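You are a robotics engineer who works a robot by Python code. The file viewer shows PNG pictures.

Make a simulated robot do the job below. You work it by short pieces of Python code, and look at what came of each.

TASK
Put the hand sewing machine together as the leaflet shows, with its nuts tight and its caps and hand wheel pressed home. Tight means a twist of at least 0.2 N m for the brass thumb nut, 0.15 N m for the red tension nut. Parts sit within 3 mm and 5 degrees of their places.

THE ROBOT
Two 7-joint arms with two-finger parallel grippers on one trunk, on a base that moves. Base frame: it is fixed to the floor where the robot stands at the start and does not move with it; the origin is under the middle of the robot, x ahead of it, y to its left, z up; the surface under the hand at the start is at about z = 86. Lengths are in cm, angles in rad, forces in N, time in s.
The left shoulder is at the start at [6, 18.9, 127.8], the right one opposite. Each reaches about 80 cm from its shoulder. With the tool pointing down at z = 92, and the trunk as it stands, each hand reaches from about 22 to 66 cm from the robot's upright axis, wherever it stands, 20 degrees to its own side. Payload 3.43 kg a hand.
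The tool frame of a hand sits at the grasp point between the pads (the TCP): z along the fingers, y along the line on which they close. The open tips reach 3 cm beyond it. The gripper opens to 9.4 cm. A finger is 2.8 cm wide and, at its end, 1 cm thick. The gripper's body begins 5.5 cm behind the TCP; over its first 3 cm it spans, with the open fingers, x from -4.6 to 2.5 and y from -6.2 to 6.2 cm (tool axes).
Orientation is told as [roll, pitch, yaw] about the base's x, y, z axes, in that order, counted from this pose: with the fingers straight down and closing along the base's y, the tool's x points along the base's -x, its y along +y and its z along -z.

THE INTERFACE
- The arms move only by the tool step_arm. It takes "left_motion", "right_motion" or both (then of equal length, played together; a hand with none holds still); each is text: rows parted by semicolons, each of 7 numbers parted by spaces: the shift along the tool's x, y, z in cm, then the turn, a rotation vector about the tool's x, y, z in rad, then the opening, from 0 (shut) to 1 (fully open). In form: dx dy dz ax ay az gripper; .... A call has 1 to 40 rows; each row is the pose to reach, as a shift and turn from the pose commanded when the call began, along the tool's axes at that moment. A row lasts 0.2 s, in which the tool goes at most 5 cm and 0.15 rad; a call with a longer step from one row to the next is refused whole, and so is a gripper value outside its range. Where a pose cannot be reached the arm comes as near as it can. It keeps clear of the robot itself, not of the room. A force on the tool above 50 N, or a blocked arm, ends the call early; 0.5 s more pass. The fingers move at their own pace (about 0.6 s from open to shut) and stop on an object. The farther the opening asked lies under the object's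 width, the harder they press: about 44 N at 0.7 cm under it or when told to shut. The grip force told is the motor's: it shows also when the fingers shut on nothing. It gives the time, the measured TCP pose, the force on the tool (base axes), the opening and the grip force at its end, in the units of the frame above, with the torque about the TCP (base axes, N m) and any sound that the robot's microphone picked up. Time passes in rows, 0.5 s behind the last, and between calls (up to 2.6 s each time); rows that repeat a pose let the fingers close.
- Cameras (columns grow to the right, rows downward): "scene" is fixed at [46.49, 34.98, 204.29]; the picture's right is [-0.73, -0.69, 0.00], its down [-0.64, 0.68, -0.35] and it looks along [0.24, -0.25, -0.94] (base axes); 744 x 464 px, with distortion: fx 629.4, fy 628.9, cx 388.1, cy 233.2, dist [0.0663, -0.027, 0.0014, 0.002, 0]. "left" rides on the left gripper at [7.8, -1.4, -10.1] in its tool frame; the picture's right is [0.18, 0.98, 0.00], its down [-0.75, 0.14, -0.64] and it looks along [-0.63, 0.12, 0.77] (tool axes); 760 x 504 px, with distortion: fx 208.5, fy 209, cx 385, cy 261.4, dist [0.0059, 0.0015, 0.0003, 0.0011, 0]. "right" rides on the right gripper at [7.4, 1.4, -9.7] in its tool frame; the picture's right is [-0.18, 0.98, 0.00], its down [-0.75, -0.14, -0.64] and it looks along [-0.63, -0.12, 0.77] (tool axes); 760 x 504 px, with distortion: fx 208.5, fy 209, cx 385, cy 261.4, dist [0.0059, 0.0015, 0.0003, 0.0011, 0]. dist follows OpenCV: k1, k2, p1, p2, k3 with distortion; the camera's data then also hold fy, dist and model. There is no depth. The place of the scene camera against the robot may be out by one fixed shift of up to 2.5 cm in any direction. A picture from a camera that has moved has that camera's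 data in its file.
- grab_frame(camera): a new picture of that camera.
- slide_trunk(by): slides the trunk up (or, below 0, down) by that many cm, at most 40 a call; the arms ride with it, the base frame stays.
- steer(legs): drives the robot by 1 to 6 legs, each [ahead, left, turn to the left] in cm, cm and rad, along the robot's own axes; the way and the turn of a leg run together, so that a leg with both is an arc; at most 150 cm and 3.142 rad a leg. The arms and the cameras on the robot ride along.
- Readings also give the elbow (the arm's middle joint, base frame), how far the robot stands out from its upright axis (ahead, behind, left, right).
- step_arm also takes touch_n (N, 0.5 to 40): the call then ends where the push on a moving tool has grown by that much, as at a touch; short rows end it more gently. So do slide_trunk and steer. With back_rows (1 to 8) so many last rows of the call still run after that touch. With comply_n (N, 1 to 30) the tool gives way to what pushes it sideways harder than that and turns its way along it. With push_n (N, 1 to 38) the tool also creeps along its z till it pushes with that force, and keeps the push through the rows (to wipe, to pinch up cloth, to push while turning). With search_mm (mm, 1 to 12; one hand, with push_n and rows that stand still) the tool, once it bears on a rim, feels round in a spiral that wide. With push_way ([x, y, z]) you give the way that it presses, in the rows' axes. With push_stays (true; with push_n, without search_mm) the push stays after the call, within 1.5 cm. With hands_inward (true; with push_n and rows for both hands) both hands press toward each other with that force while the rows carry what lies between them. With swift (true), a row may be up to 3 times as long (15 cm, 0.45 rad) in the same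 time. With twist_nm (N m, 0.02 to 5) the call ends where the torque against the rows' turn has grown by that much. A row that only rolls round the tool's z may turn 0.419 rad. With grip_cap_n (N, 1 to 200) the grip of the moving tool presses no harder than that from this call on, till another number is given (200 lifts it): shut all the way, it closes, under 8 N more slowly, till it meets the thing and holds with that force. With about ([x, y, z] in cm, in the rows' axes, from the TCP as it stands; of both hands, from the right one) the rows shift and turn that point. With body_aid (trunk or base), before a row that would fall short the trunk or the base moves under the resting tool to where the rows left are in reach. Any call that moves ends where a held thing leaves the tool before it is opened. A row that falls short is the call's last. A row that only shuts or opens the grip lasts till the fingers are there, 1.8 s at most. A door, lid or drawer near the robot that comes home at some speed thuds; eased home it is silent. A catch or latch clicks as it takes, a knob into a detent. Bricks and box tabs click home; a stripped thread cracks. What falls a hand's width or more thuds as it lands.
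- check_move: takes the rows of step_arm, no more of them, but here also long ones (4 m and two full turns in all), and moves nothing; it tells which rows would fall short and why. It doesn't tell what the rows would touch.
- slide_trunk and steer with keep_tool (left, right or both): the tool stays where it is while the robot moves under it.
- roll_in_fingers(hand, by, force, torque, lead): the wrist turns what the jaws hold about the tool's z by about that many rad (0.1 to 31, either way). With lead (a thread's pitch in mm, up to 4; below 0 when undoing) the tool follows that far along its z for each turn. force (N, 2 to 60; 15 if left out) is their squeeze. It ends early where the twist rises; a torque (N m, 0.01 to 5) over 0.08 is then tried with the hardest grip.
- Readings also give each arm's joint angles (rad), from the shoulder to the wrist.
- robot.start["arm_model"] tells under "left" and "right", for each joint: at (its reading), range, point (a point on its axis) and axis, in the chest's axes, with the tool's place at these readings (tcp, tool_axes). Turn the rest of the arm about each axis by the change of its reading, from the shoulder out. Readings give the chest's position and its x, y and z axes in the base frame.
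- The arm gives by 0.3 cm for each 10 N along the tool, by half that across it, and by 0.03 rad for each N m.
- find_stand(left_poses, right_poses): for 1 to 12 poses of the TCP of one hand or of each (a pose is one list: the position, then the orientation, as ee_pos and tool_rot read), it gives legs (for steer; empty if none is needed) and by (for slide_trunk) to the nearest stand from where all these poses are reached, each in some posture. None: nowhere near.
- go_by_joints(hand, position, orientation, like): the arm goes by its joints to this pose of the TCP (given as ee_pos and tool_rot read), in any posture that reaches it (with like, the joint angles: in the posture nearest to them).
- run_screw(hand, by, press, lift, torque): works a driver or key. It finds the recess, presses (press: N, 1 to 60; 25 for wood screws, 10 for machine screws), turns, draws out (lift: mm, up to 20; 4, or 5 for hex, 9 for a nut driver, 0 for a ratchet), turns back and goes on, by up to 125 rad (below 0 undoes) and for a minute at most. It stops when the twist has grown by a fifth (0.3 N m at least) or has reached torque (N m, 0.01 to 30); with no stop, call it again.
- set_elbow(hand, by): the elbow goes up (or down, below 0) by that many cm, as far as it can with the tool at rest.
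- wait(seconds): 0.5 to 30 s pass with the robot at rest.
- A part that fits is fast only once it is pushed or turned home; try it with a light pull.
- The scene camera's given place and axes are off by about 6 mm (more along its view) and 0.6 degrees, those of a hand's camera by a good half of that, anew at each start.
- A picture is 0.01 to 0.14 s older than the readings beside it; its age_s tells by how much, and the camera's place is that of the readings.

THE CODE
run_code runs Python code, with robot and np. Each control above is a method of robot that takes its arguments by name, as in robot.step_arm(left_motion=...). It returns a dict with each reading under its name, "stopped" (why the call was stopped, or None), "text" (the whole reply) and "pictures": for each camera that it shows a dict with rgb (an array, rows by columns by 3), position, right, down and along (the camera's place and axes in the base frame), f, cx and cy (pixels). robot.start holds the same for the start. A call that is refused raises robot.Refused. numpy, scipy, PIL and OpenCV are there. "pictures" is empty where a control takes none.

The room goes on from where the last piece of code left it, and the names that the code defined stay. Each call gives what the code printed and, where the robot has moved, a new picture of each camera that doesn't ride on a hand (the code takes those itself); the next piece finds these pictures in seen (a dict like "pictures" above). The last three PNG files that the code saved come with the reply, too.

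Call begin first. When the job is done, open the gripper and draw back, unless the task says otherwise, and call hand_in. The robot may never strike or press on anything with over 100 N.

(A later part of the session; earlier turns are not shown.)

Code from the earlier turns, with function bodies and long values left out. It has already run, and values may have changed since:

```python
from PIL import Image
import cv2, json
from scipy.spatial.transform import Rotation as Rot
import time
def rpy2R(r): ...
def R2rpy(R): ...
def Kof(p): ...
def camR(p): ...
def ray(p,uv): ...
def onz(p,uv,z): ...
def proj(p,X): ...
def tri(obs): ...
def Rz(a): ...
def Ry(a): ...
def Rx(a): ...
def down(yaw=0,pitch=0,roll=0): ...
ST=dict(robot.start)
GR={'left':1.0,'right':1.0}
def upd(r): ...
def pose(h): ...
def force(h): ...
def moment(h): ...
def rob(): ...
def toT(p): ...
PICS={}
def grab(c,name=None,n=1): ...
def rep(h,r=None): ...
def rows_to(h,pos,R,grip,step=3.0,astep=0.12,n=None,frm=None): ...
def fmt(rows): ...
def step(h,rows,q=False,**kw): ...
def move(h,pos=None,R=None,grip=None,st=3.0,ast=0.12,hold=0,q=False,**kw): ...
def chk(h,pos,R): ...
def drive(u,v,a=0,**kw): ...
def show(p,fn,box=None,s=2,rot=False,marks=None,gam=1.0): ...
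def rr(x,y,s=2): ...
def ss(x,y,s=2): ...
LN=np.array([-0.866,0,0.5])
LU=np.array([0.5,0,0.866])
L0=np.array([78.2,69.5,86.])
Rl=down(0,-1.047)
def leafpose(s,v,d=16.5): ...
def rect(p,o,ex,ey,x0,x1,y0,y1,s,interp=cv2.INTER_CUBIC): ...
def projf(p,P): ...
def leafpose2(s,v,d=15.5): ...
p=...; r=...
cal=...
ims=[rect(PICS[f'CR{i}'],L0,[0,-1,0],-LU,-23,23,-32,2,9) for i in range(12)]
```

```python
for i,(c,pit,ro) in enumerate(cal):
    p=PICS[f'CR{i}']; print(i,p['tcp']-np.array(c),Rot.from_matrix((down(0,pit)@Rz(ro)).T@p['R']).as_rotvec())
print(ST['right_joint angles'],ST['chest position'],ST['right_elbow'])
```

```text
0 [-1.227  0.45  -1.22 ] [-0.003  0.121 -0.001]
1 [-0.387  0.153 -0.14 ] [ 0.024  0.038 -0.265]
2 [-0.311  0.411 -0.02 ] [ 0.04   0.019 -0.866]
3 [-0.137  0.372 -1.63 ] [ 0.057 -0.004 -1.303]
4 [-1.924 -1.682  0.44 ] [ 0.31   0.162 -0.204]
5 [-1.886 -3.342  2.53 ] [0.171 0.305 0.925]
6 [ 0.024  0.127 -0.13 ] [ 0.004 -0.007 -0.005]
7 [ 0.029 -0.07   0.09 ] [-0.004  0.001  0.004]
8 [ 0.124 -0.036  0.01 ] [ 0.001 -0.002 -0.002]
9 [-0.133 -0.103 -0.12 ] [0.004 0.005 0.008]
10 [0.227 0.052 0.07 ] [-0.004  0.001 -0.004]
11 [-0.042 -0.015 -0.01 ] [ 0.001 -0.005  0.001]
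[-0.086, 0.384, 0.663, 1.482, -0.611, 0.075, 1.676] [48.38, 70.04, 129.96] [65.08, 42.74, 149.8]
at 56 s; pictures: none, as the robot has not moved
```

```python
def move(h,pos=None,R=None,grip=None,st=3.0,ast=0.12,hold=0,q=False,**kw):
    p0,Rc=pose(h)
    pos=p0 if pos is None else np.array(pos,float); R=Rc if R is None else R; grip=GR[h] if grip is None else grip
    rows=rows_to(h,pos,R,grip,st,ast)
    if len(rows)+hold>40: rows=rows_to(h,pos,R,grip,n=40-hold)
    rows+= [rows[-1]]*hold
    r=step(h,rows,q=q,**kw)
    p1,R1=pose(h); e=np.linalg.norm(p1-pos); ea=np.linalg.norm(Rot.from_matrix(R.T@R1).as_rotvec())
    if (e>0.5 or ea>0.03) and not r.get('stopped'):
        rep(h,r); raise RuntimeError(f'fell short {p1-pos} {ea:.3f} {ST[h+"_joint angles"]}')
    return r
from scipy.optimize import least_squares
from scipy.sparse import lil_matrix
def gripmask(h):
    m=np.ones((504,760),np.uint8)
    if h=='right': poly=[(280,0),(1170,0),(1170,100),(1065,320),(1040,400),(970,510),(895,570),(845,540),(850,430),(630,450),(635,615),(585,615),(520,560),(420,450),(420,320),(285,80)]
    else: poly=[(250,0),(1255,0),(1245,50),(1120,350),(1080,450),(970,570),(905,620),(865,615),(865,520),(890,440),(620,410),(645,500),(610,570),(570,550),(420,360),(400,260)]
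    cv2.fillPoly(m,[np.array([rr(*a) for a in poly]).round().astype(np.int32)],0)
    m[:5]=0
    return m
def rectm(p,o,ex,ey,x0,x1,y0,y1,s):
    a=rect(p,o,ex,ey,x0,x1,y0,y1,s)
    q=dict(p); q['rgb']=gripmask(p['cam'])*255 if p['cam']!='scene' else np.full(p['rgb'].shape[:2],255,np.uint8)
    m=rect(q,o,ex,ey,x0,x1,y0,y1,s,cv2.INTER_LINEAR)>254
    return a,m
SC=16; EX=np.array([0,-1.,0]); BOX=(-23,23,-32,2)
def gray(a):
    g=cv2.cvtColor(a,cv2.COLOR_RGB2GRAY).astype(np.float32); return cv2.GaussianBlur(g,(0,0),1.3)
refs=['LFa0','LFa1','LFb0','LFb1','LFc0','LFc1','CR1']
RI={k:rectm(PICS[k],L0,EX,-LU,*BOX,SC) for k in refs}
RI={k:(gray(a),m) for k,(a,m) in RI.items()}
g0=RI['CR1'][0]
feats=[]; HW=17
for k in refs:
    g,m=RI[k]; me=cv2.erode(m.astype(np.uint8),np.ones((2*HW+5,2*HW+5),np.uint8))
    box=np.zeros_like(me); box[int(2.3*SC):int(30.3*SC),int(3.2*SC):int(42.3*SC)]=1
    if k!='CR1':
        s0={'a':(3.5,13),'b':(12.5,21.5),'c':(21,30.5)}[k[2]]; box[:int(s0[0]*SC)]=0; box[int(s0[1]*SC):]=0
        if k[3]=='0': box[:,int(23*SC):]=0
        else: box[:,:int(23*SC)]=0
    else: box[int(3.5*SC):]=0
    c=cv2.goodFeaturesToTrack(g,40,0.03,26,mask=me*box,blockSize=15)
    if c is None: continue
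    for x,y in c[:,0].astype(int): feats.append((x,y,g[y-HW:y+HW+1,x-HW:x+HW+1].copy()))
print(len(feats))
def subpix(res):
    _,mx,_,(x,y)=cv2.minMaxLoc(res)
    if not(0<x<res.shape[1]-1 and 0<y<res.shape[0]-1): return None
    P=res[y-1:y+2,x-1:x+2].astype(float)
    gx=(P[1,2]-P[1,0])/2; gy=(P[2,1]-P[0,1])/2; Hh=np.array([[P[1,2]-2*P[1,1]+P[1,0],(P[2,2]-P[2,0]-P[0,2]+P[0,0])/4],[0,P[2,1]-2*P[1,1]+P[0,1]]]);Hh[1,0]=Hh[0,1]
    try: d=-np.linalg.solve(Hh,[gx,gy])
    except: return None
    if np.abs(d).max()>1: return None
    return x+d[0],y+d[1],mx
def leafobs(p,SR=24):
    a,m=rectm(p,L0,EX,-LU,*BOX,SC); g=gray(a); out=[]
    g=cv2.copyMakeBorder(g,60,60,60,60,cv2.BORDER_REPLICATE); m=np.pad(m,60)
    for j,(x,y,t) in enumerate(feats):
        X=x+60;Y=y+60
        res=cv2.matchTemplate(g[Y-HW-SR:Y+HW+SR+1,X-HW-SR:X+HW+SR+1],t,cv2.TM_CCOEFF_NORMED)
        s=subpix(res)
        if s is None or s[2]<0.9: continue
        xx=x+s[0]-SR; yy=y+s[1]-SR
        if not m[int(yy)+60-HW:int(yy)+60+HW,int(xx)+60-HW:int(xx)+60+HW].all(): continue
        P=L0+EX*(BOX[0]+xx/SC)-LU*(BOX[2]+yy/SC)
        out.append((j,projf(p,P)))
    return out
namesR=['LF0','LFa0','LFa1','LFb0','LFb1','LFc0','LFc1','R1']+[f'CR{i}' for i in range(12)]
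OB={k:leafobs(PICS[k]) for k in namesR}; print({k:len(v) for k,v in OB.items()})
```

```text
156
{'LF0': 81, 'LFa0': 50, 'LFa1': 55, 'LFb0': 70, 'LFb1': 66, 'LFc0': 86, 'LFc1': 85, 'R1': 65, 'CR0': 126, 'CR1': 129, 'CR2': 128, 'CR3': 115, 'CR4': 116, 'CR5': 116, 'CR6': 121, 'CR7': 102, 'CR8': 61, 'CR9': 110, 'CR10': 86, 'CR11': 103}
at 56 s; pictures: none, as the robot has not moved
```

```python
def rv(v): return Rot.from_rotvec(v).as_matrix()
def nominal(h,names):
    t=np.mean([PICS[k]['R'].T@(PICS[k]['position']-PICS[k]['tcp']) for k in names],0)
    R=Rot.from_matrix([PICS[k]['R'].T@camR(PICS[k]) for k in names]).mean().as_matrix()
    return t,R
NOM={'right':nominal('right',namesR)}
def projRC(p,Rc,c,P):
    q={'position':c,'right':Rc[:,0],'down':Rc[:,1],'along':Rc[:,2],'f':p['f'],'fy':p['fy'],'cx':p['cx'],'cy':p['cy'],'dist':p['dist']}
    return projf(q,P)
names=[k for k in namesR if len(OB[k])>15]
F0=np.array([[BOX[0]+x/SC,BOX[2]+y/SC] for x,y,_ in feats]); nf=len(feats); nv=len(names)
IDX=[np.array([j for j,_ in OB[k]]) for k in names]; UV=[np.array([u for _,u in OB[k]]) for k in names]
def unpack(x): return x[:6],x[6:9],x[9:9+6*nv].reshape(nv,6),x[9+6*nv:].reshape(nf,2)
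def planeP(pl,F): return L0+F[:,:1]*EX-F[:,1:]*LU+(pl[0]+pl[1]*F[:,:1]+pl[2]*(F[:,1:]+15))*LN
tn,Rn=NOM['right']
def resid(x,parts=False):
    he,pl,dv,F=unpack(x); P=planeP(pl,F0+F); out=[];o2=[];o3=[]
    for i,k in enumerate(names):
        p=PICS[k]; Rt=rv(dv[i,3:])@p['R']; t=p['tcp']+dv[i,:3]
        Rc=Rt@rv(he[3:])@Rn; c=t+Rt@(tn+he[:3])
        out.append(((projRC(p,Rc,c,P[IDX[i]])-UV[i])/0.25).ravel())
        o2.append(np.r_[dv[i,:3]/0.06,dv[i,3:]/0.0012])
        o3.append(np.r_[(t+Rt@tn-p['position'])/0.06,Rot.from_matrix(Rt@Rn@camR(p).T).as_rotvec()/0.0012])
    if parts: return out,np.array(o2),np.array(o3)
    return np.concatenate(out+o2+o3+[F.ravel()/2])
x0=np.zeros(9+6*nv+2*nf)
t0=time.time()
def gn(fun,x,it=6,hub=2.0):
    for _ in range(it):
        r=fun(x); J=np.array([(fun(x+e*1e-5)-r)/1e-5 for e in np.eye(len(x))]).T
        w=1/np.sqrt(1+(r/hub)**2) if _>1 else np.ones_like(r)
        A=(J*w[:,None]).T@(J*w[:,None]); x=x-np.linalg.solve(A+1e-9*np.eye(len(x)),(J*w[:,None]).T@(r*w))
    return x,np.sqrt(np.diag(np.linalg.inv(A+1e-9*np.eye(len(x)))))
xR,sd=gn(resid,x0,5)
print(time.time()-t0,'he',xR[:3],xR[3:6]*1000,'sd',sd[:3],sd[3:6]*1000,'plane',xR[6:9])
o,o2,o3=resid(xR,True)
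print([round(float(np.median(np.abs(a))*.25*1.48),2) for a in o])
print('tcp err',o2.std(0)*[.06,.06,.06,1.2,1.2,1.2]);print('cam err',o3.std(0)*[.06,.06,.06,1.2,1.2,1.2])
print(o2*[.06,.06,.06,1.2,1.2,1.2])
print(tn)
```

```text
27.08448815345764 he [ 0.756  0.17  -1.089] [-1.071  6.347  3.073] sd [0.021 0.019 0.055] [0.415 0.443 0.884] plane [ 0.752 -0.009  0.   ]
[0.06, 0.09, 0.08, 0.06, 0.07, 0.07, 0.06, 0.04, 0.05, 0.04, 0.04, 0.05, 0.04, 0.05, 0.05, 0.06, 0.06, 0.05, 0.05, 0.06]
tcp err [0.051 0.044 0.062 0.984 0.889 1.024]
cam err [0.044 0.049 0.052 0.819 0.713 0.909]
[[ 0.05  -0.036  0.041  0.282 -0.104 -0.828]
 [-0.041  0.047 -0.037  0.518  0.184 -0.197]
 [ 0.002 -0.005  0.013 -0.387  0.582 -2.309]
 [-0.024 -0.016 -0.016  0.158  0.375  0.032]
 [ 0.042  0.018  0.045 -0.65   0.578  0.211]
 [ 0.046  0.031  0.163 -0.878  2.208 -0.123]
 [ 0.001  0.035 -0.004 -0.162 -0.722  0.412]
 [ 0.025 -0.032 -0.149  1.724  0.846 -1.871]
 [ 0.003  0.017 -0.013  0.677  0.19   0.908]
 [-0.096  0.016 -0.005  0.297 -0.647  0.373]
 [-0.042 -0.06   0.014 -1.414 -0.657  0.413]
 [-0.023 -0.003  0.024 -1.316 -1.048  0.366]
 [-0.14   0.037  0.058 -0.945  0.178 -1.242]
 [ 0.024  0.012 -0.064 -1.074 -1.785  0.804]
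 [-0.034 -0.132 -0.008  0.527 -0.55  -1.845]
 [-0.008 -0.019 -0.053 -0.909 -0.925  0.001]
 [-0.111 -0.057 -0.066  0.364 -1.627  0.269]
 [ 0.017  0.042 -0.07   2.556  0.382  1.177]
 [-0.038 -0.053 -0.053  0.047  0.054 -1.986]
 [-0.054 -0.047 -0.014  0.73  -0.011  0.424]]
[ 7.468  1.382 -9.746]
at 56 s; pictures: none, as the robot has not moved
```

```python
HE={'right':(tn+xR[:3], rv(xR[3:6])@Rn)}
def fix(p):
    h=p['cam']
    if h not in HE or p.get('fixed'): return p
    tn_,Rn_=NOM[h]
    R2=camR(p)@Rn_.T; Rt=Rot.from_matrix([R2,p['R']]).mean().as_matrix()
    t=(p['tcp']+p['position']-Rt@tn_)/2
    q=dict(p); q['raw']=(p['tcp'],p['R'],p['position'],camR(p)); q['tcp']=t;q['R']=Rt
    setcam(q); q['fixed']=True; return q
def setcam(q):
    h=q['cam']; q['position']=q['tcp']+q['R']@HE[h][0]; Rc=q['R']@HE[h][1]
    q['right'],q['down'],q['along']=Rc[:,0],Rc[:,1],Rc[:,2]
def toolcam(p,he=None):
    q=dict(p); t,Rc=HE[p['cam']] if he is None else he
    q['position']=t; q['right'],q['down'],q['along']=Rc[:,0],Rc[:,1],Rc[:,2]; return q
p=PICS['LFb0']
M=[[x,y,z] for x in(-1.4,0,1.4) for y in(-4.7,4.7) for z in (0,3)]
show(toolcam(p),'a.png',box=(270,185,540,330),s=6,rot=True,marks=M,gam=.7)
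show(toolcam(p,NOM['right']),'b.png',box=(270,185,540,330),s=6,rot=True,marks=M,gam=.7)
```

```text
at 56 s; pictures: a.png, b.png
```

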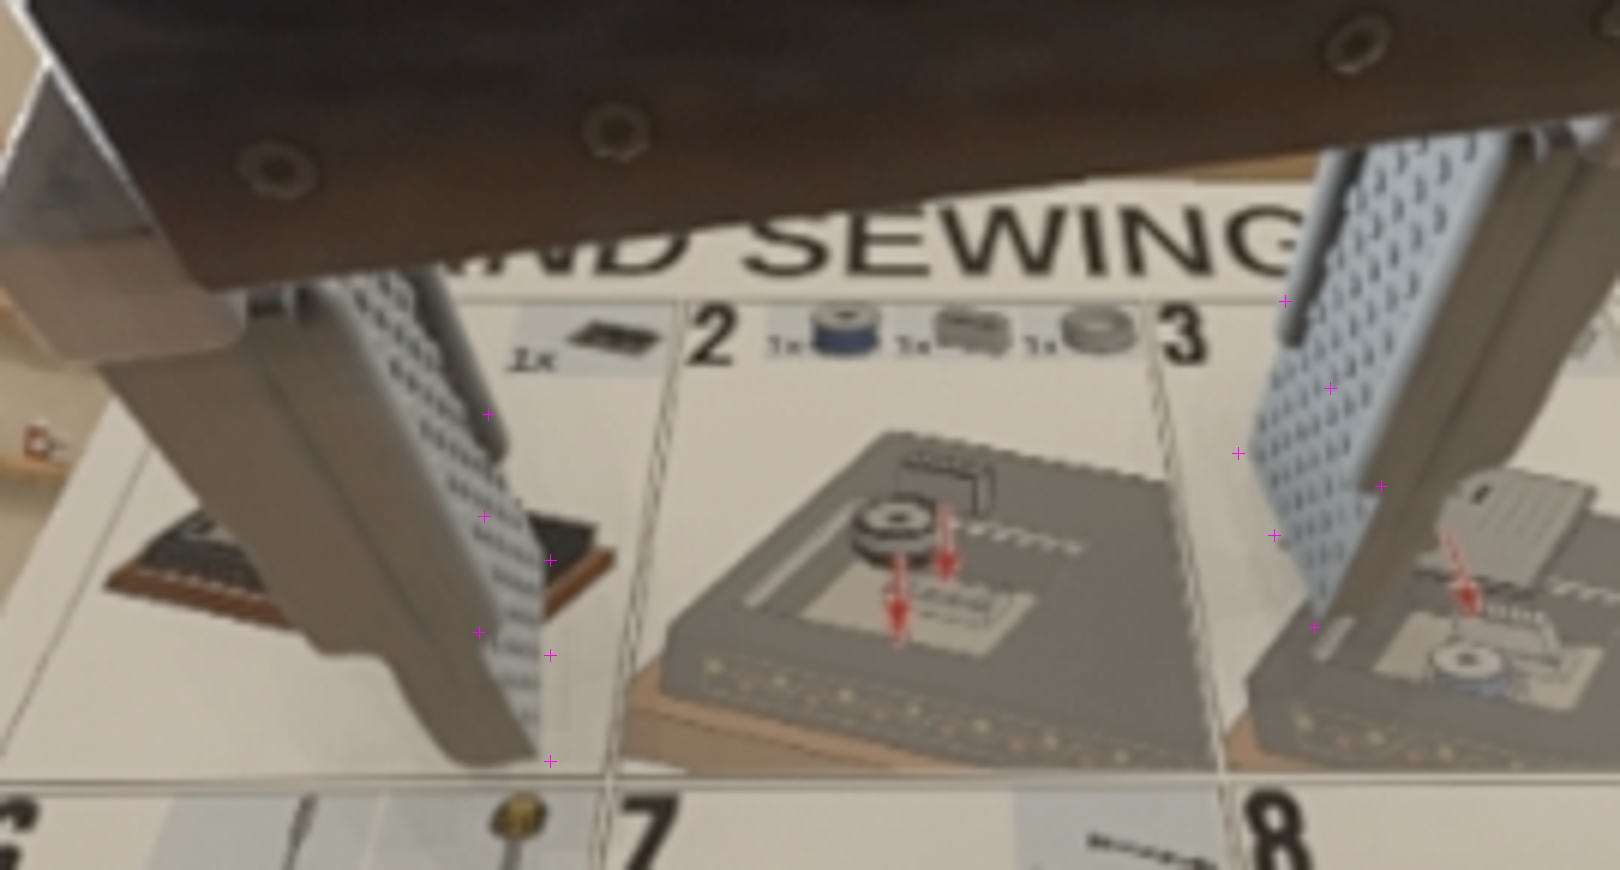

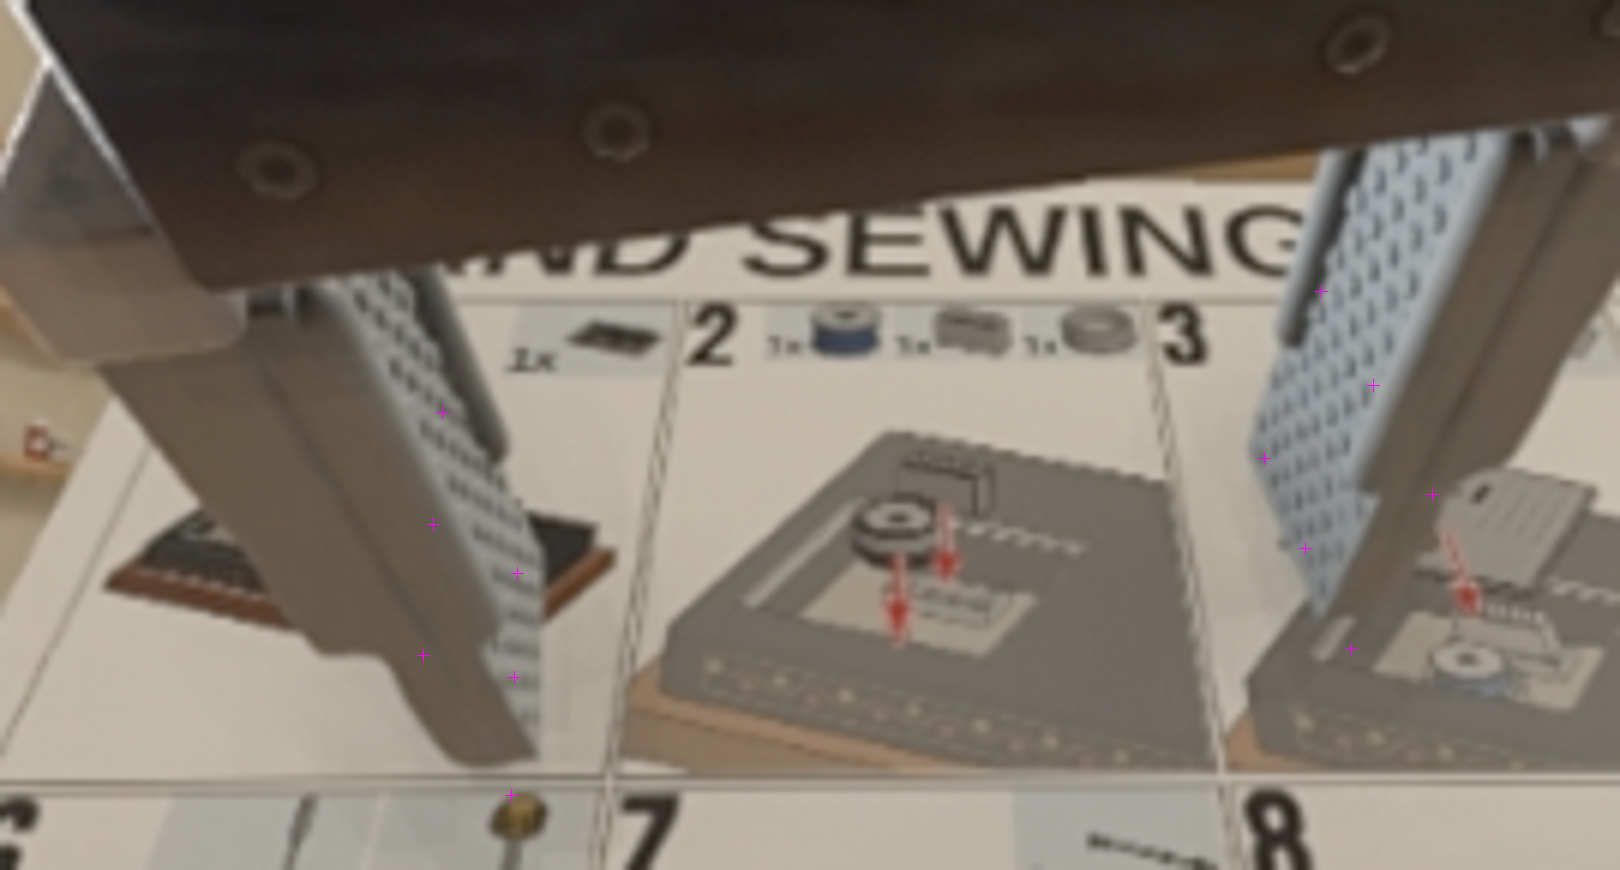

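```python
he,pl,dv,F=unpack(xR); LEAFP=planeP(pl,F0+F)
_grab=grab
def grab(c,name=None,n=2):
    p=fix(_grab(c,None,n))
    if name: PICS[name]=p
    return p
for k in list(PICS): PICS[k]=fix(PICS[k])
move('right',[64,70,106],down(),q=True)
vs=[((66,77,99),0),((62,78,99),-0.9),((62,78,99),0.9),((66,66,99),0),((68,57,99),0),((66,58,99),0.9),((66,58,99),-0.9)]
for i,(c,y) in enumerate(vs):
    move('right',c,down(y),q=True); grab('right',f'B{i+1}',n=3)
def top(p,u0,u1,v0,v1,z,s):
    # picture: right=-v, down=-u
    return rect(p,np.array([0,0,z]),[0,-1,0],[-1,0,0],-v1,-v0,-u1,-u0,s)
def gridlab(a,u1,v1,s,stp=1,col=(0,255,255)):
    a=a.copy(); Hh,W=a.shape[:2]
    for v in np.arange(np.floor(v1/stp)*stp,v1-W/s,-stp):
        x=int(round((v1-v)*s)); cv2.line(a,(x,0),(x,8),col,1); cv2.putText(a,f'{v:g}',(x-8,20),0,0.4,col,1)
    for u in np.arange(np.floor(u1/stp)*stp,u1-Hh/s,-stp):
        y=int(round((u1-u)*s)); cv2.line(a,(0,y),(8,y),col,1); cv2.putText(a,f'{u:g}',(10,y+4),0,0.4,col,1)
    return a
def tile(ims,nc):
    ims=list(ims)
    while len(ims)%nc: ims.append(np.zeros_like(ims[0]))
    return np.vstack([np.hstack(ims[i:i+nc]) for i in range(0,len(ims),nc)])
def sv(a,fn,gam=1):
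    if gam!=1: a=(255*(a/255.)**gam).astype(np.uint8)
    Image.fromarray(a).save(fn)
show(PICS['B1'],'r.png',box=(150,0,650,300),s=3,rot=True)
sv(tile([gridlab(top(PICS[f'B{i}'],53,76,49,86,90,20),76,86,20,2) for i in (1,2,3,4,5,6)],2),'a.png',.7)
```

```text
at 75 s; pictures: scene, r.png, a.png
```

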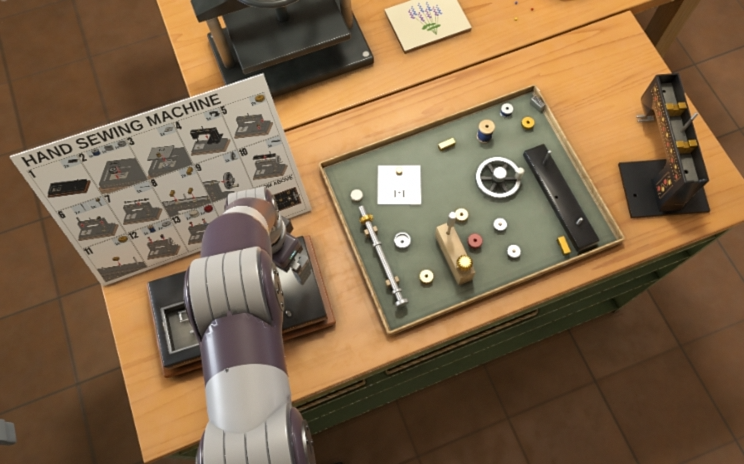

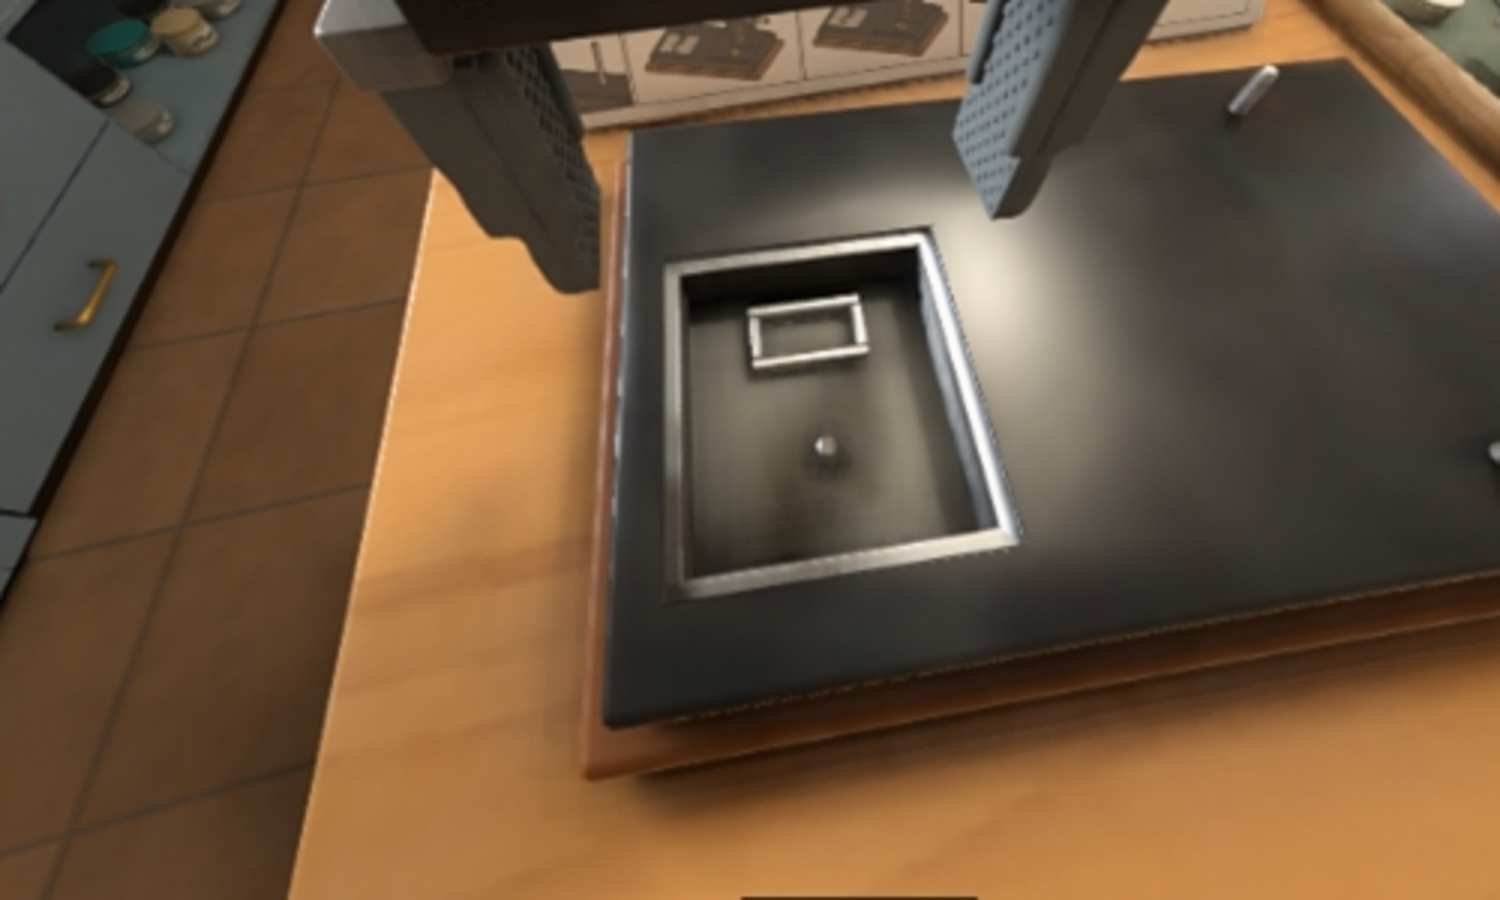

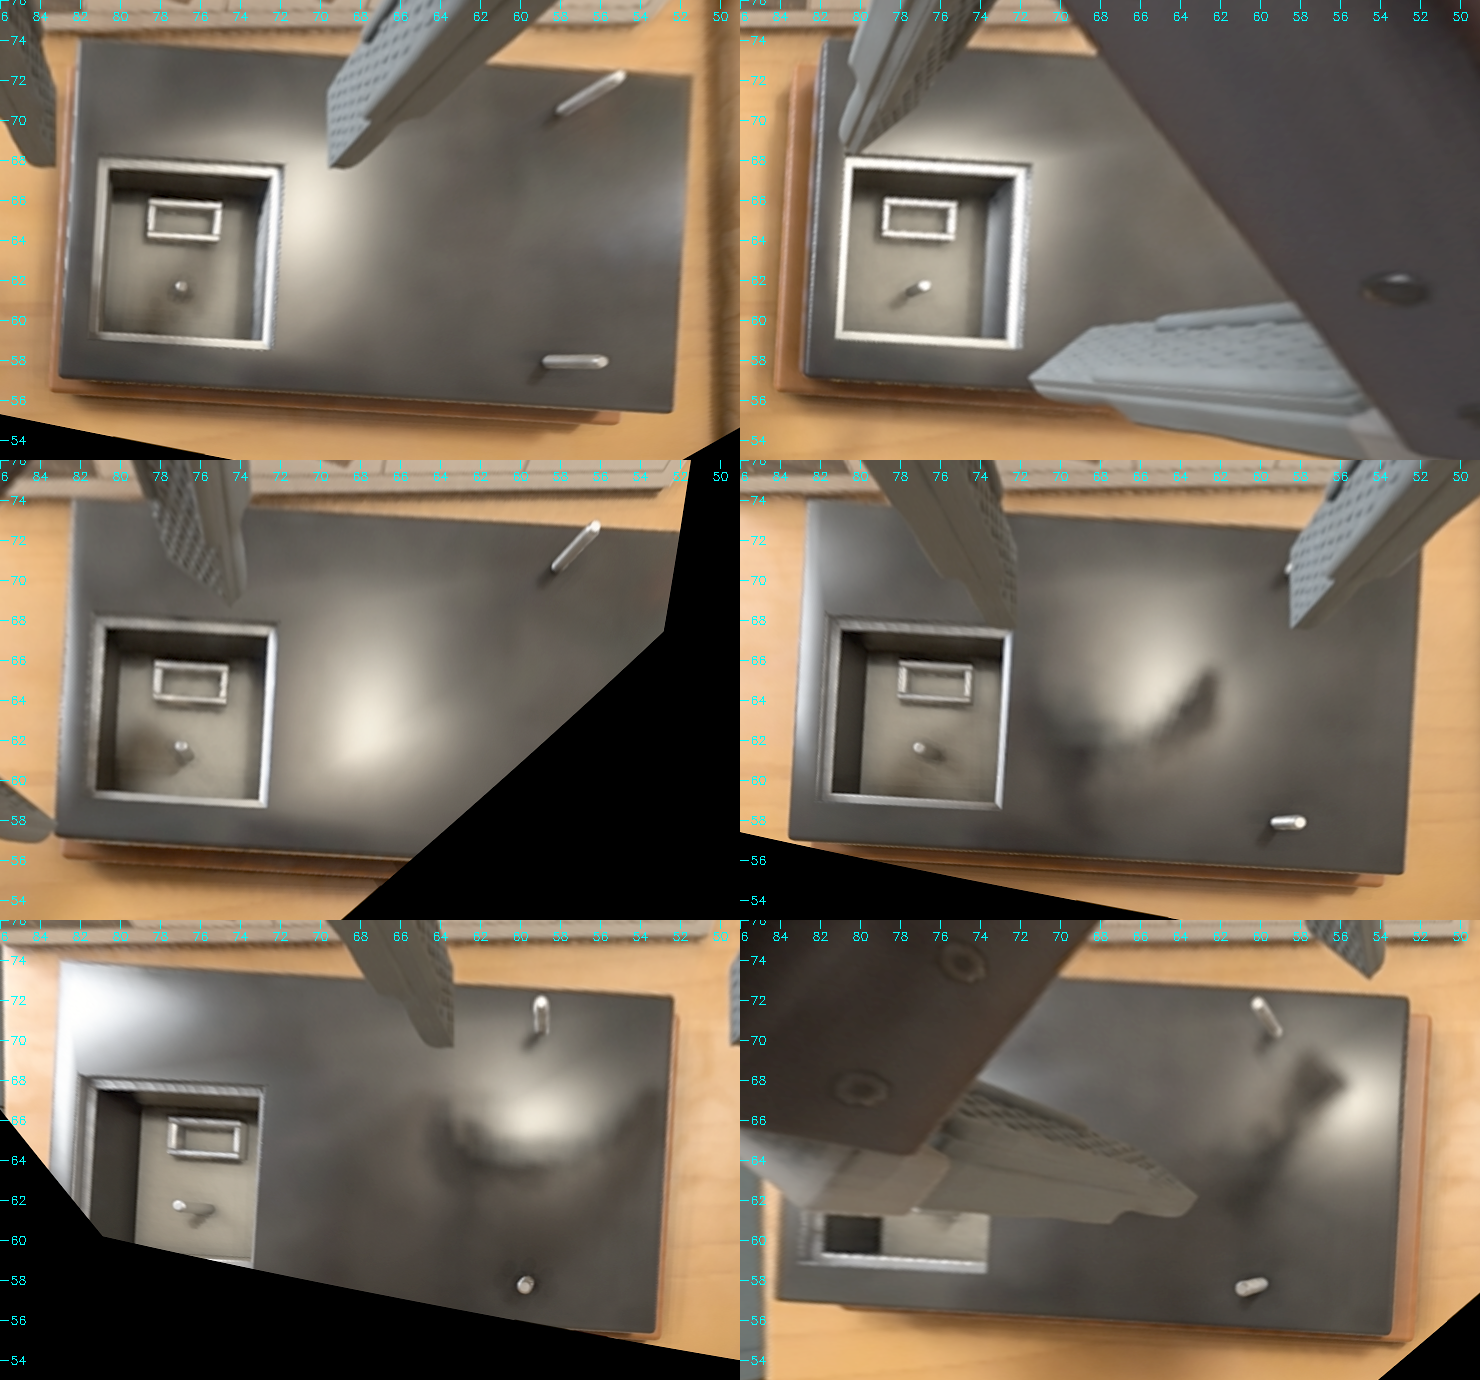

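```python
def trit(lst,z):
    X,e=tri([(PICS[k],projf(PICS[k],np.array([u,v,z]))) for k,u,v in lst]); return X,np.round(e,1)
print('pin',trit([('B1',61.7,76.95),('B2',61.75,76.8),('B3',61.7,76.95),('B4',61.65,77.05),('B5',61.75,77.05)],90))
print('studF',trit([('B1',57.9,55.85),('B4',57.9,58.05),('B5',57.8,59.75),('B6',57.55,60.9)],90))
print('studB',trit([('B1',72.25,54.95),('B3',72.7,56.25),('B5',71.95,58.95),('B6',71.9,60.15)],90))
print('cornerFR',trit([('B1',55.4,52.4),('B4',55.3,52.85),('B5',55.35,53.3),('B6',55.3,53.45)],90))
print('cornerBR',trit([('B1',72.25,51.4),('B5',72.2,52.35),('B6',72.15,52.55)],90))
print('cornerFL',trit([('B1',57.15,83.05),('B2',57.15,82.8),('B3',57.2,83.25),('B4',57.1,83.55),('B6',57.05,84.25)],90))
print('wellFR',trit([('B1',58.55,72.55),('B2',58.6,71.95),('B3',58.65,72.65),('B4',58.55,72.95),('B6',58.4,73.65)],90))
print('slotFL',trit([('B1',64.1,78.65),('B2',64.1,78.9),('B3',63.95,78.35),('B4',64.05,78.1),('B5',64.25,77.6)],90))
def zt(names,X,half,s,fn=None,nc=4,gam=.7,circ=(),poly=()):
    ims=[]
    for k in names:
        p=PICS[k] if isinstance(k,str) else k
        a=top(p,X[0]-half,X[0]+half,X[1]-half,X[1]+half,X[2],s); a=(255*(a/255.)**gam).astype(np.uint8)
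        c=int(round(half*s)); n=a.shape[0]
        for d0,d1 in((3,7),):
            for sx,sy in((1,0),(-1,0),(0,1),(0,-1)): cv2.line(a,(c+sx*d0,c+sy*d0),(c+sx*d1,c+sy*d1),(255,0,255),1)
        for r in circ: cv2.circle(a,(c,c),int(round(r*s)),(255,0,255),1,cv2.LINE_AA)
        for pl in poly:
            q=np.array([onz(p,projf(p,np.array(P,float)),X[2]) for P in pl]); q=np.c_[(X[1]+half-q[:,1])*s,(X[0]+half-q[:,0])*s]
            cv2.polylines(a,[(q*16).round().astype(np.int32)],True,(255,0,255),1,cv2.LINE_AA,4)
        if isinstance(k,str): cv2.putText(a,k,(3,12),0,0.45,(0,255,255),1)
        a[-1]=255;a[:,-1]=255; ims.append(a)
    a=tile(ims,min(nc,len(ims)))
    if fn: sv(a,fn)
    return a
```

```text
pin (array([61.676, 76.925, 90.172]), array([0.5, 0.6, 0.3, 1.3, 1.9]))
studF (array([57.946, 59.557, 93.165]), array([0.8, 1.6, 4.3, 0.9]))
studB (array([69.895, 58.889, 93.261]), array([0.2, 0.3, 0.4, 0.1]))
cornerFR (array([55.471, 53.446, 90.768]), array([0.6, 1.8, 1.6, 0.6]))
cornerBR (array([71.647, 52.577, 90.834]), array([0.1, 0.4, 0.4]))
cornerFL (array([57.158, 82.869, 90.819]), array([0.6, 0.5, 0.7, 1.1, 0.3]))
wellFR (array([58.514, 72.685, 90.932]), array([2. , 1.1, 0.7, 0.1, 0.6]))
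slotFL (array([64.416, 78.629, 88.975]), array([0.3, 0.5, 0.4, 0.6, 1.7]))
at 75 s; pictures: none, as the robot has not moved
```

```python
MO=np.array([63.92,59.22,0]); MY=-0.0565
def M(a,b,z): return MO+Rz(MY)@np.array([a,b,z])
def Minv(X): return Rz(-MY)@(np.array(X)-MO)
def zt(names,X,half,s,fn=None,nc=4,gam=.7,circ=(),poly=(),yaw=0,tick=0,ex=None,ey=None,hy=None):
    ims=[]; X=np.array(X,float)
    ex=Rz(yaw)@np.array([0,-1.,0]) if ex is None else np.array(ex,float); ey=Rz(yaw)@np.array([-1.,0,0]) if ey is None else np.array(ey,float)
    nn=np.cross(ex,ey); hy=half if hy is None else hy
    for k in names:
        p=PICS[k] if isinstance(k,str) else k
        a=rect(p,X,ex,ey,-half,half,-hy,hy,s); a=(255*(a/255.)**gam).astype(np.uint8)
        c=int(round(half*s)); cy=int(round(hy*s))
        for sx,sy in((1,0),(-1,0),(0,1),(0,-1)): cv2.line(a,(c+sx*3,cy+sy*3),(c+sx*7,cy+sy*7),(255,0,255),1)
        for r in circ:
            for t in np.arange(0,6.28,0.2618): cv2.circle(a,(int(round(c+r*s*np.cos(t))),int(round(cy+r*s*np.sin(t)))),1,(255,0,255),-1)
        for pl in poly:
            P=np.array(pl,float); o=p['position']; D=P-o; Q=o+D*(((X-o)@nn)/(D@nn))[:,None]-X
            q=np.c_[(Q@ex+half)*s,(Q@ey+hy)*s]
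            cv2.polylines(a,[(q*16).round().astype(np.int32)],True,(255,0,255),1,cv2.LINE_AA,4)
        if tick:
            for t in np.arange(-np.floor(half/tick),np.floor(half/tick)+.1)*tick:
                x=int(round(c+t*s)); cv2.line(a,(x,a.shape[0]-8),(x,a.shape[0]),(0,255,255),1)
            for t in np.arange(-np.floor(hy/tick),np.floor(hy/tick)+.1)*tick:
                y=int(round(cy+t*s)); cv2.line(a,(0,y),(8,y),(0,255,255),1)
        if isinstance(k,str): cv2.putText(a,k,(10,14),0,0.45,(0,255,255),1)
        a[-1]=255;a[:,-1]=255; ims.append(a)
    a=tile(ims,min(nc,len(ims)))
    if fn: sv(a,fn)
    return a
def circ3(X,r,n=36,R=np.eye(3)): return [np.array(X)+R@np.array([r*np.cos(t),r*np.sin(t),0]) for t in np.linspace(0,2*np.pi,n,endpoint=False)]
def rect3(X,a,b,yaw=0): return [np.array(X)+Rz(yaw)@np.array([i*a/2,j*b/2,0]) for i,j in((1,1),(1,-1),(-1,-1),(-1,1))]
print(Minv([61.676,76.925,90.17]))
zt(['B1','B2','B3','B4'],M(-1.5,17.5,90.8),5.5,50,'a.png',nc=2,yaw=MY,tick=1)
zt(['B1','B2','B3','B4'],M(-1.5,17.5,89.0),5,50,'b.png',nc=2,yaw=MY,tick=1)
move('right',[55,52,114],down(),q=True)
calL=[((70,78,112),-0.4,0),((70,76,112),-0.4,0.9),((72,76,112),-0.4,1.7),((70,78,112),-0.4,-0.8),((72,78,112),-0.4,-1.6),((66,76,108),-0.1,0)]
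for i,(c,pit,ro) in enumerate(calL):
    move('left',c,down(0,pit)@Rz(ro),q=True,ast=0.14)
    grab('left',f'CL{i}',n=3)
rep('left')
```

```text
[-3.24 17.55 90.17]
right t=76.8 p=[ 54.96  51.57 113.71] rpy=[-0.002 -0.001  0.006] F=[ 0.1  0.  -0.4] M=[-0.01  0.02 -0.01] w=9.39 g=0.1 | right joints allow a turn about the tool's z of: [3.316, -2.618]
Traceback (most recent call last):
  File "code20", line 35, in <module>
    move('right',[55,52,114],down(),q=True)
    ~~~~^^^^^^^^^^^^^^^^^^^^^^^^^^^^^^^^^^^
  File "code15", line 11, in move
    rep(h,r); raise RuntimeError(f'fell short {p1-pos} {ea:.3f} {ST[h+"_joint angles"]}')
              ^^^^^^^^^^^^^^^^^^^^^^^^^^^^^^^^^^^^^^^^^^^^^^^^^^^^^^^^^^^^^^^^^^^^^^^^^^^
RuntimeError: fell short [-0.037 -0.428 -0.29 ] 0.006 [0.351, 0.314, 0.494, 1.682, -0.002, 0.649, -0.365]
at 77 s; pictures: scene, a.png, b.png
```

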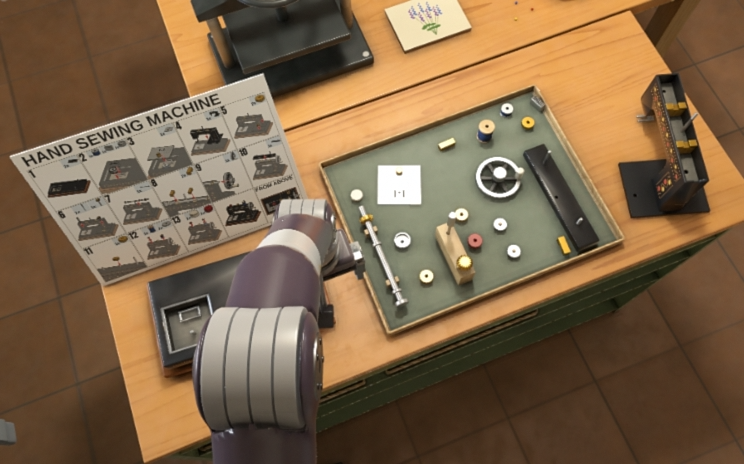

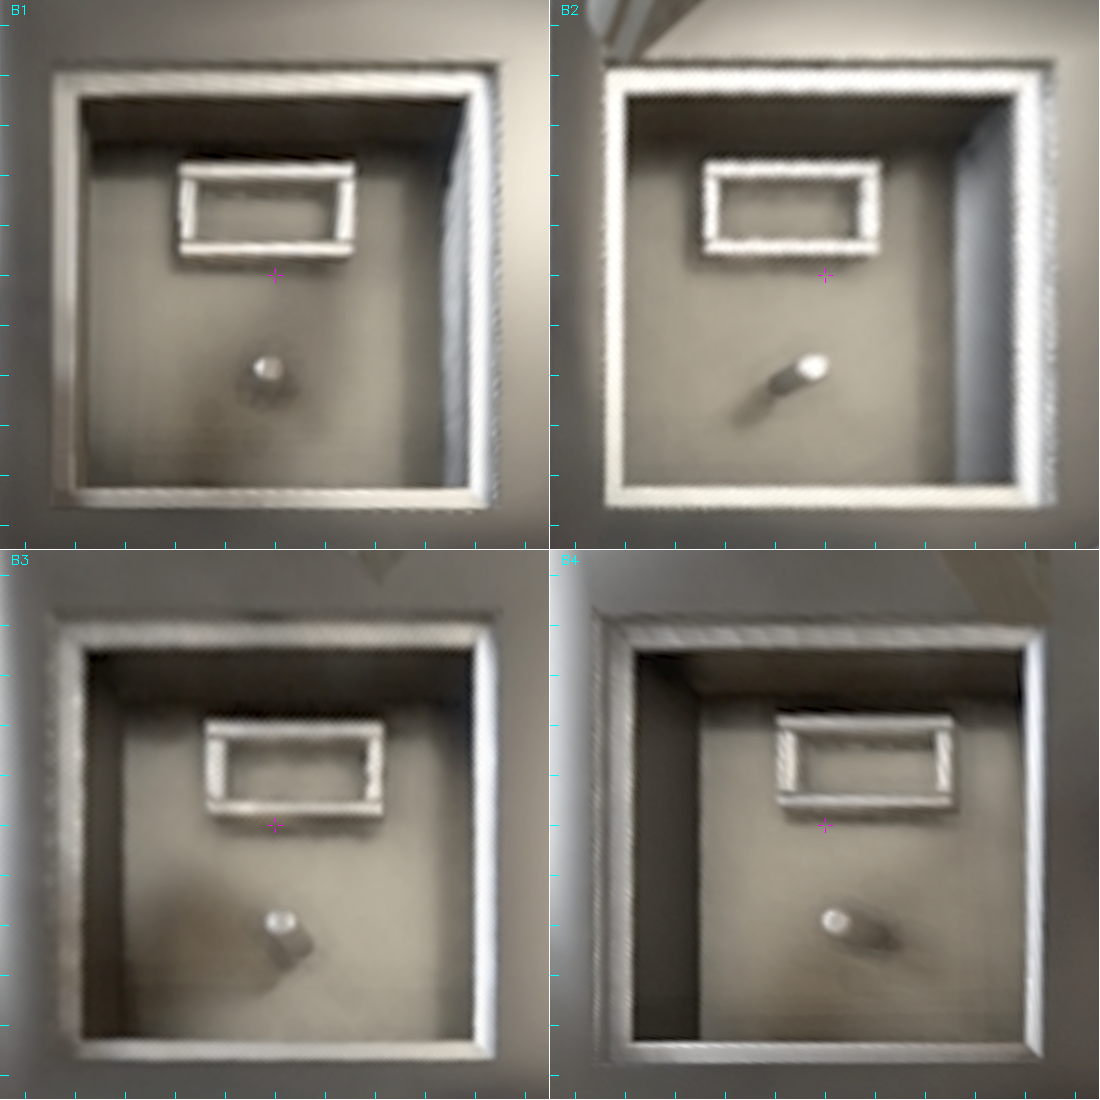

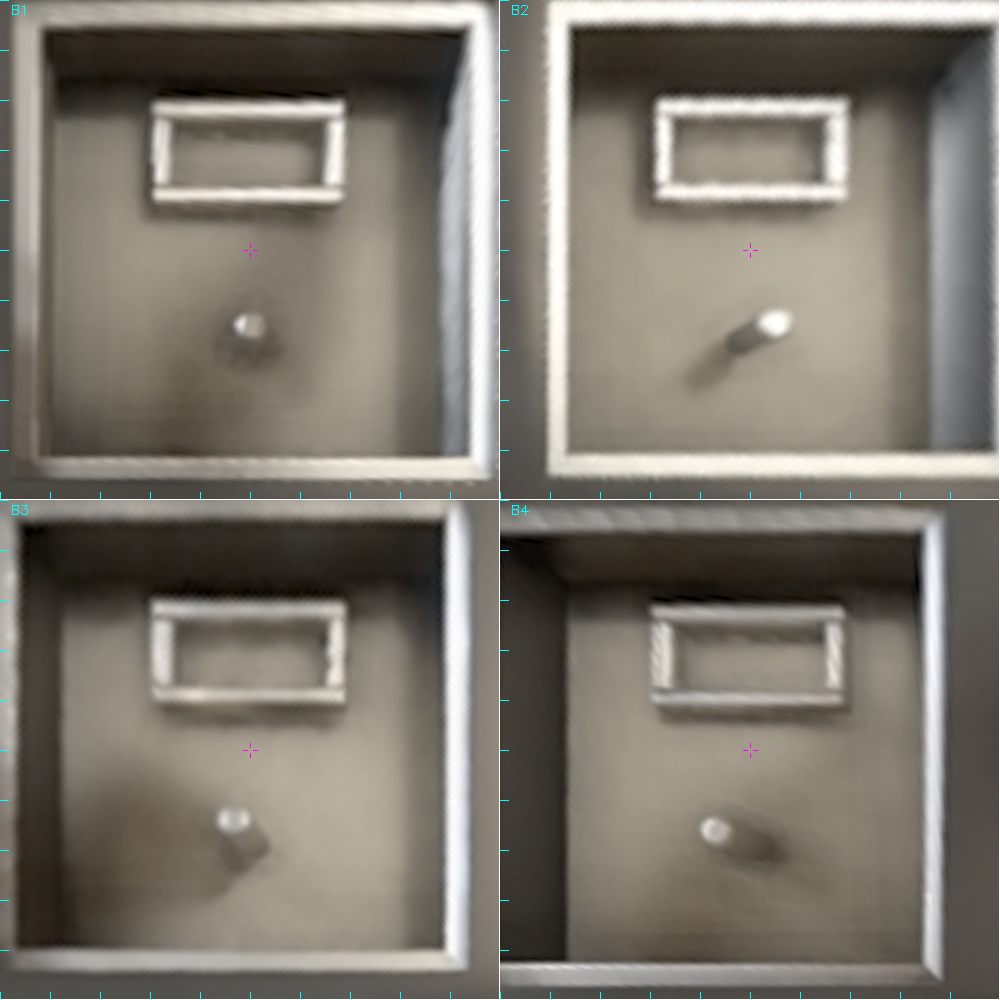

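```python
def move(h,pos=None,R=None,grip=None,st=3.0,ast=0.12,hold=0,q=False,**kw):
    p0,Rc=pose(h)
    pos=p0 if pos is None else np.array(pos,float); R=Rc if R is None else R; grip=GR[h] if grip is None else grip
    rows=rows_to(h,pos,R,grip,st,ast)
    if len(rows)+hold>40: rows=rows_to(h,pos,R,grip,n=40-hold)
    rows+= [rows[-1]]*hold
    r=step(h,rows,q=q,**kw)
    p1,R1=pose(h); e=np.linalg.norm(p1-pos); ea=np.linalg.norm(Rot.from_matrix(R.T@R1).as_rotvec())
    if (e>1.0 or ea>0.04) and not r.get('stopped'):
        rep(h,r); raise RuntimeError(f'fell short {p1-pos} {ea:.3f} {ST[h+"_joint angles"]}')
    if r.get('stopped') and 'touch_n' not in kw and 'twist_nm' not in kw: raise RuntimeError('stopped '+str(r['stopped']))
    return r
calL=[((70,78,112),-0.4,0),((70,76,112),-0.4,0.9),((72,76,112),-0.4,1.7),((70,78,112),-0.4,-0.8),((72,78,112),-0.4,-1.6),((66,76,108),-0.1,0)]
for i,(c,pit,ro) in enumerate(calL):
    move('left',c,down(0,pit)@Rz(ro),q=True,ast=0.14)
    grab('left',f'CL{i}',n=3)
rep('left')
move('left',[50,100,116],down(),q=True)
namesL=[f'CL{i}' for i in range(6)]
NOM['left']=nominal('left',namesL)
for k in namesL: OB[k]=leafobs(PICS[k],SR=36)
print({k:len(OB[k]) for k in namesL})
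```

```text
left t=91.7 p=[ 66.08  75.9  107.96] rpy=[-0.007 -0.104 -0.005] F=[0.3 0.5 0. ] M=[ 0.03 -0.01 -0.02] w=9.41 g=0.0
{'CL0': 99, 'CL1': 86, 'CL2': 97, 'CL3': 94, 'CL4': 72, 'CL5': 41}
at 94 s; pictures: scene
```

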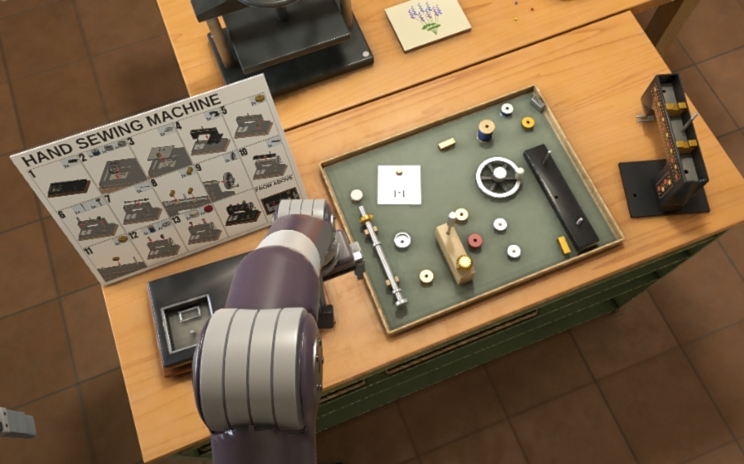

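```python
def pnp(p,P,uv):
    def f(x): return (projRC(p,rv(x[3:])@camR(p),p['position']+x[:3],P)-uv).ravel()
    s=least_squares(f,np.zeros(6),loss='soft_l1',f_scale=0.2); x=s.x
    return p['position']+x[:3],rv(x[3:])@camR(p),np.median(np.abs(s.fun))
T_=[];R_=[]
tl,Rl_=NOM['left']
for k in namesL:
    p=PICS[k]; c,Rc,e=pnp(p,LEAFP[[j for j,_ in OB[k]]],np.array([u for _,u in OB[k]]))
    Rt=Rot.from_matrix([camR(p)@Rl_.T,p['R']]).mean().as_matrix(); t=(p['tcp']+p['position']-Rt@tl)/2
    T_.append(Rt.T@(c-t));R_.append(Rt.T@Rc); print(k,T_[-1]-tl,Rot.from_matrix(R_[-1]@Rl_.T).as_rotvec()*1000,round(e,2))
HE['left']=(np.mean(T_,0),Rot.from_matrix(R_).mean().as_matrix())
for k in list(PICS): PICS[k]=fix(PICS[k])
def leafcheck(p):
    o=leafobs(p)
    if len(o)<15: print('few',len(o)); return
    c,Rc,e=pnp(p,LEAFP[[j for j,_ in o]],np.array([u for _,u in o])); print('leafcheck',len(o),c-p['position'],Rot.from_matrix(Rc@camR(p).T).as_rotvec()*1000,round(e,2))
drive(16,56,0)
rep('right');rep('left')
move('left',[62,74,110],down(0,-0.3),q=True); leafcheck(grab('left'))
move('left',[45,85,116],down(),q=True)
move('right',[62,52,112],down(0.7,-0.3),q=True); leafcheck(grab('right'))
```

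```text
CL0 [ 0.16  -0.286 -0.193] [ 1.762  0.803 -2.379] 0.05
CL1 [ 0.108 -0.314 -0.11 ] [ 0.833  0.957 -3.834] 0.05
CL2 [ 0.088 -0.317 -0.115] [-0.661 -1.376 -1.563] 0.08
CL3 [ 0.251 -0.155 -0.083] [ 0.866  0.541 -0.573] 0.09
CL4 [ 0.251 -0.154 -0.171] [ 1.414  0.872 -3.502] 0.08
CL5 [ 0.162 -0.258 -0.213] [-0.178  2.876 -3.071] 0.06
robot [16.239 57.201 -0.01 ] None [46.9, 24.5, 26.0, 38.1]
right t=96.9 p=[ 57.6   24.44 113.63] rpy=[-0.003  0.     0.002] F=[ 0.9  0.2 -0.4] M=[0.   0.   0.04] w=9.39 g=0.0
left t=96.9 p=[ 52.41  72.92 116.11] rpy=[0.004 0.001 0.002] F=[-1.2 -0.1  0. ] M=[ 0.03 -0.01 -0.01] w=9.41 g=0.1
leafcheck 46 [-0.041  0.024  0.024] [-2.261  0.466  0.387] 0.05
leafcheck 49 [0.023 0.037 0.002] [ 1.695 -1.828 -0.572] 0.04
at 103 s; pictures: scene
```

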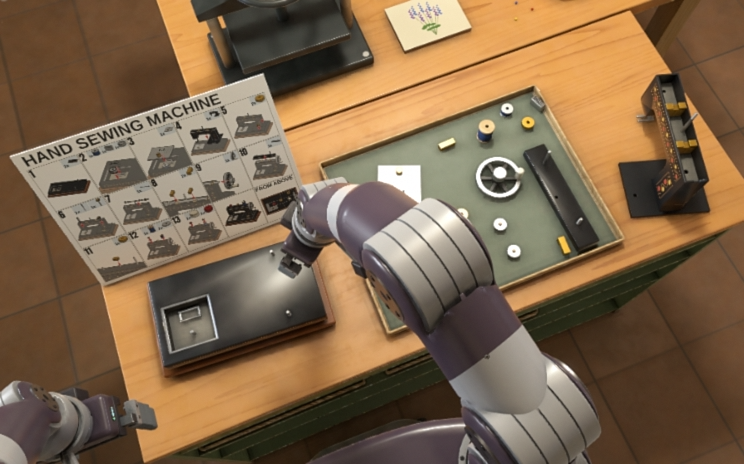

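```python
print('needle top',tri([(PICS['S0'],ss(905,431)),(PICS['B0'],rr(1497,458))]))
print('gear top',tri([(PICS['S0'],ss(929,524)),(PICS['R1'],rr(880,619))]))
move('right',[58,38,112],down(),q=True)
drive(17,40,0)
rep('right')
print(chk('right',[84,0,92],down()))
print(chk('right',[84,10,100],down()))
print(chk('right',[80,10,108],down()))
```

```text
needle top (array([62.355, 25.458, 99.372]), [1.4945968276238368, 3.0585830053287726])
gear top (array([57.658, 23.511, 84.579]), [0.2865686291567542, 0.28321590537659613])
robot [17.052 39.652 -0.014] None [46.3, 24.1, 34.8, 25.4]
right t=107.0 p=[ 58.42  20.85 112.  ] rpy=[-0.001 -0.004 -0.003] F=[-0.1 -0.6  0.1] M=[-0.04 -0.01  0.01] w=9.39 g=0.1
right hand would fall short: row 6, 7, 8 (row 6: joint 6 at its end (1 is at the shoulder); short by 1.1 cm and 0.0 rad; no clear posture reaches the last pose from here; it does with the base 20.0 cm ahead and 0.0 to the left; with body_aid the robot looks for a place from which the rows are in reach)
right hand would fall short: row 7, 8 (row 7: joint 6 at its end (1 is at the shoulder); short by 3.3 cm and 0.0 rad; no clear posture reaches the last pose from here; it does with the base 10.0 cm ahead and 0.0 to the left; it does with the tool turned by [-0.227, -0.471, 0.0] rad about the base axes; with body_aid the robot looks for a place from which the rows are in reach)
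right hand would fall short: row 7, 8 (row 7: joint 6 at its end (1 is at the shoulder); short by 1.4 cm and 0.0 rad; no clear posture reaches the last pose from here; it does with the base 10.0 cm ahead and 0.0 to the left; it does with the tool turned by [-0.105, -0.244, 0.0] rad about the base axes; with body_aid the robot looks for a place from which the rows are in reach)
at 107 s; pictures: scene
```

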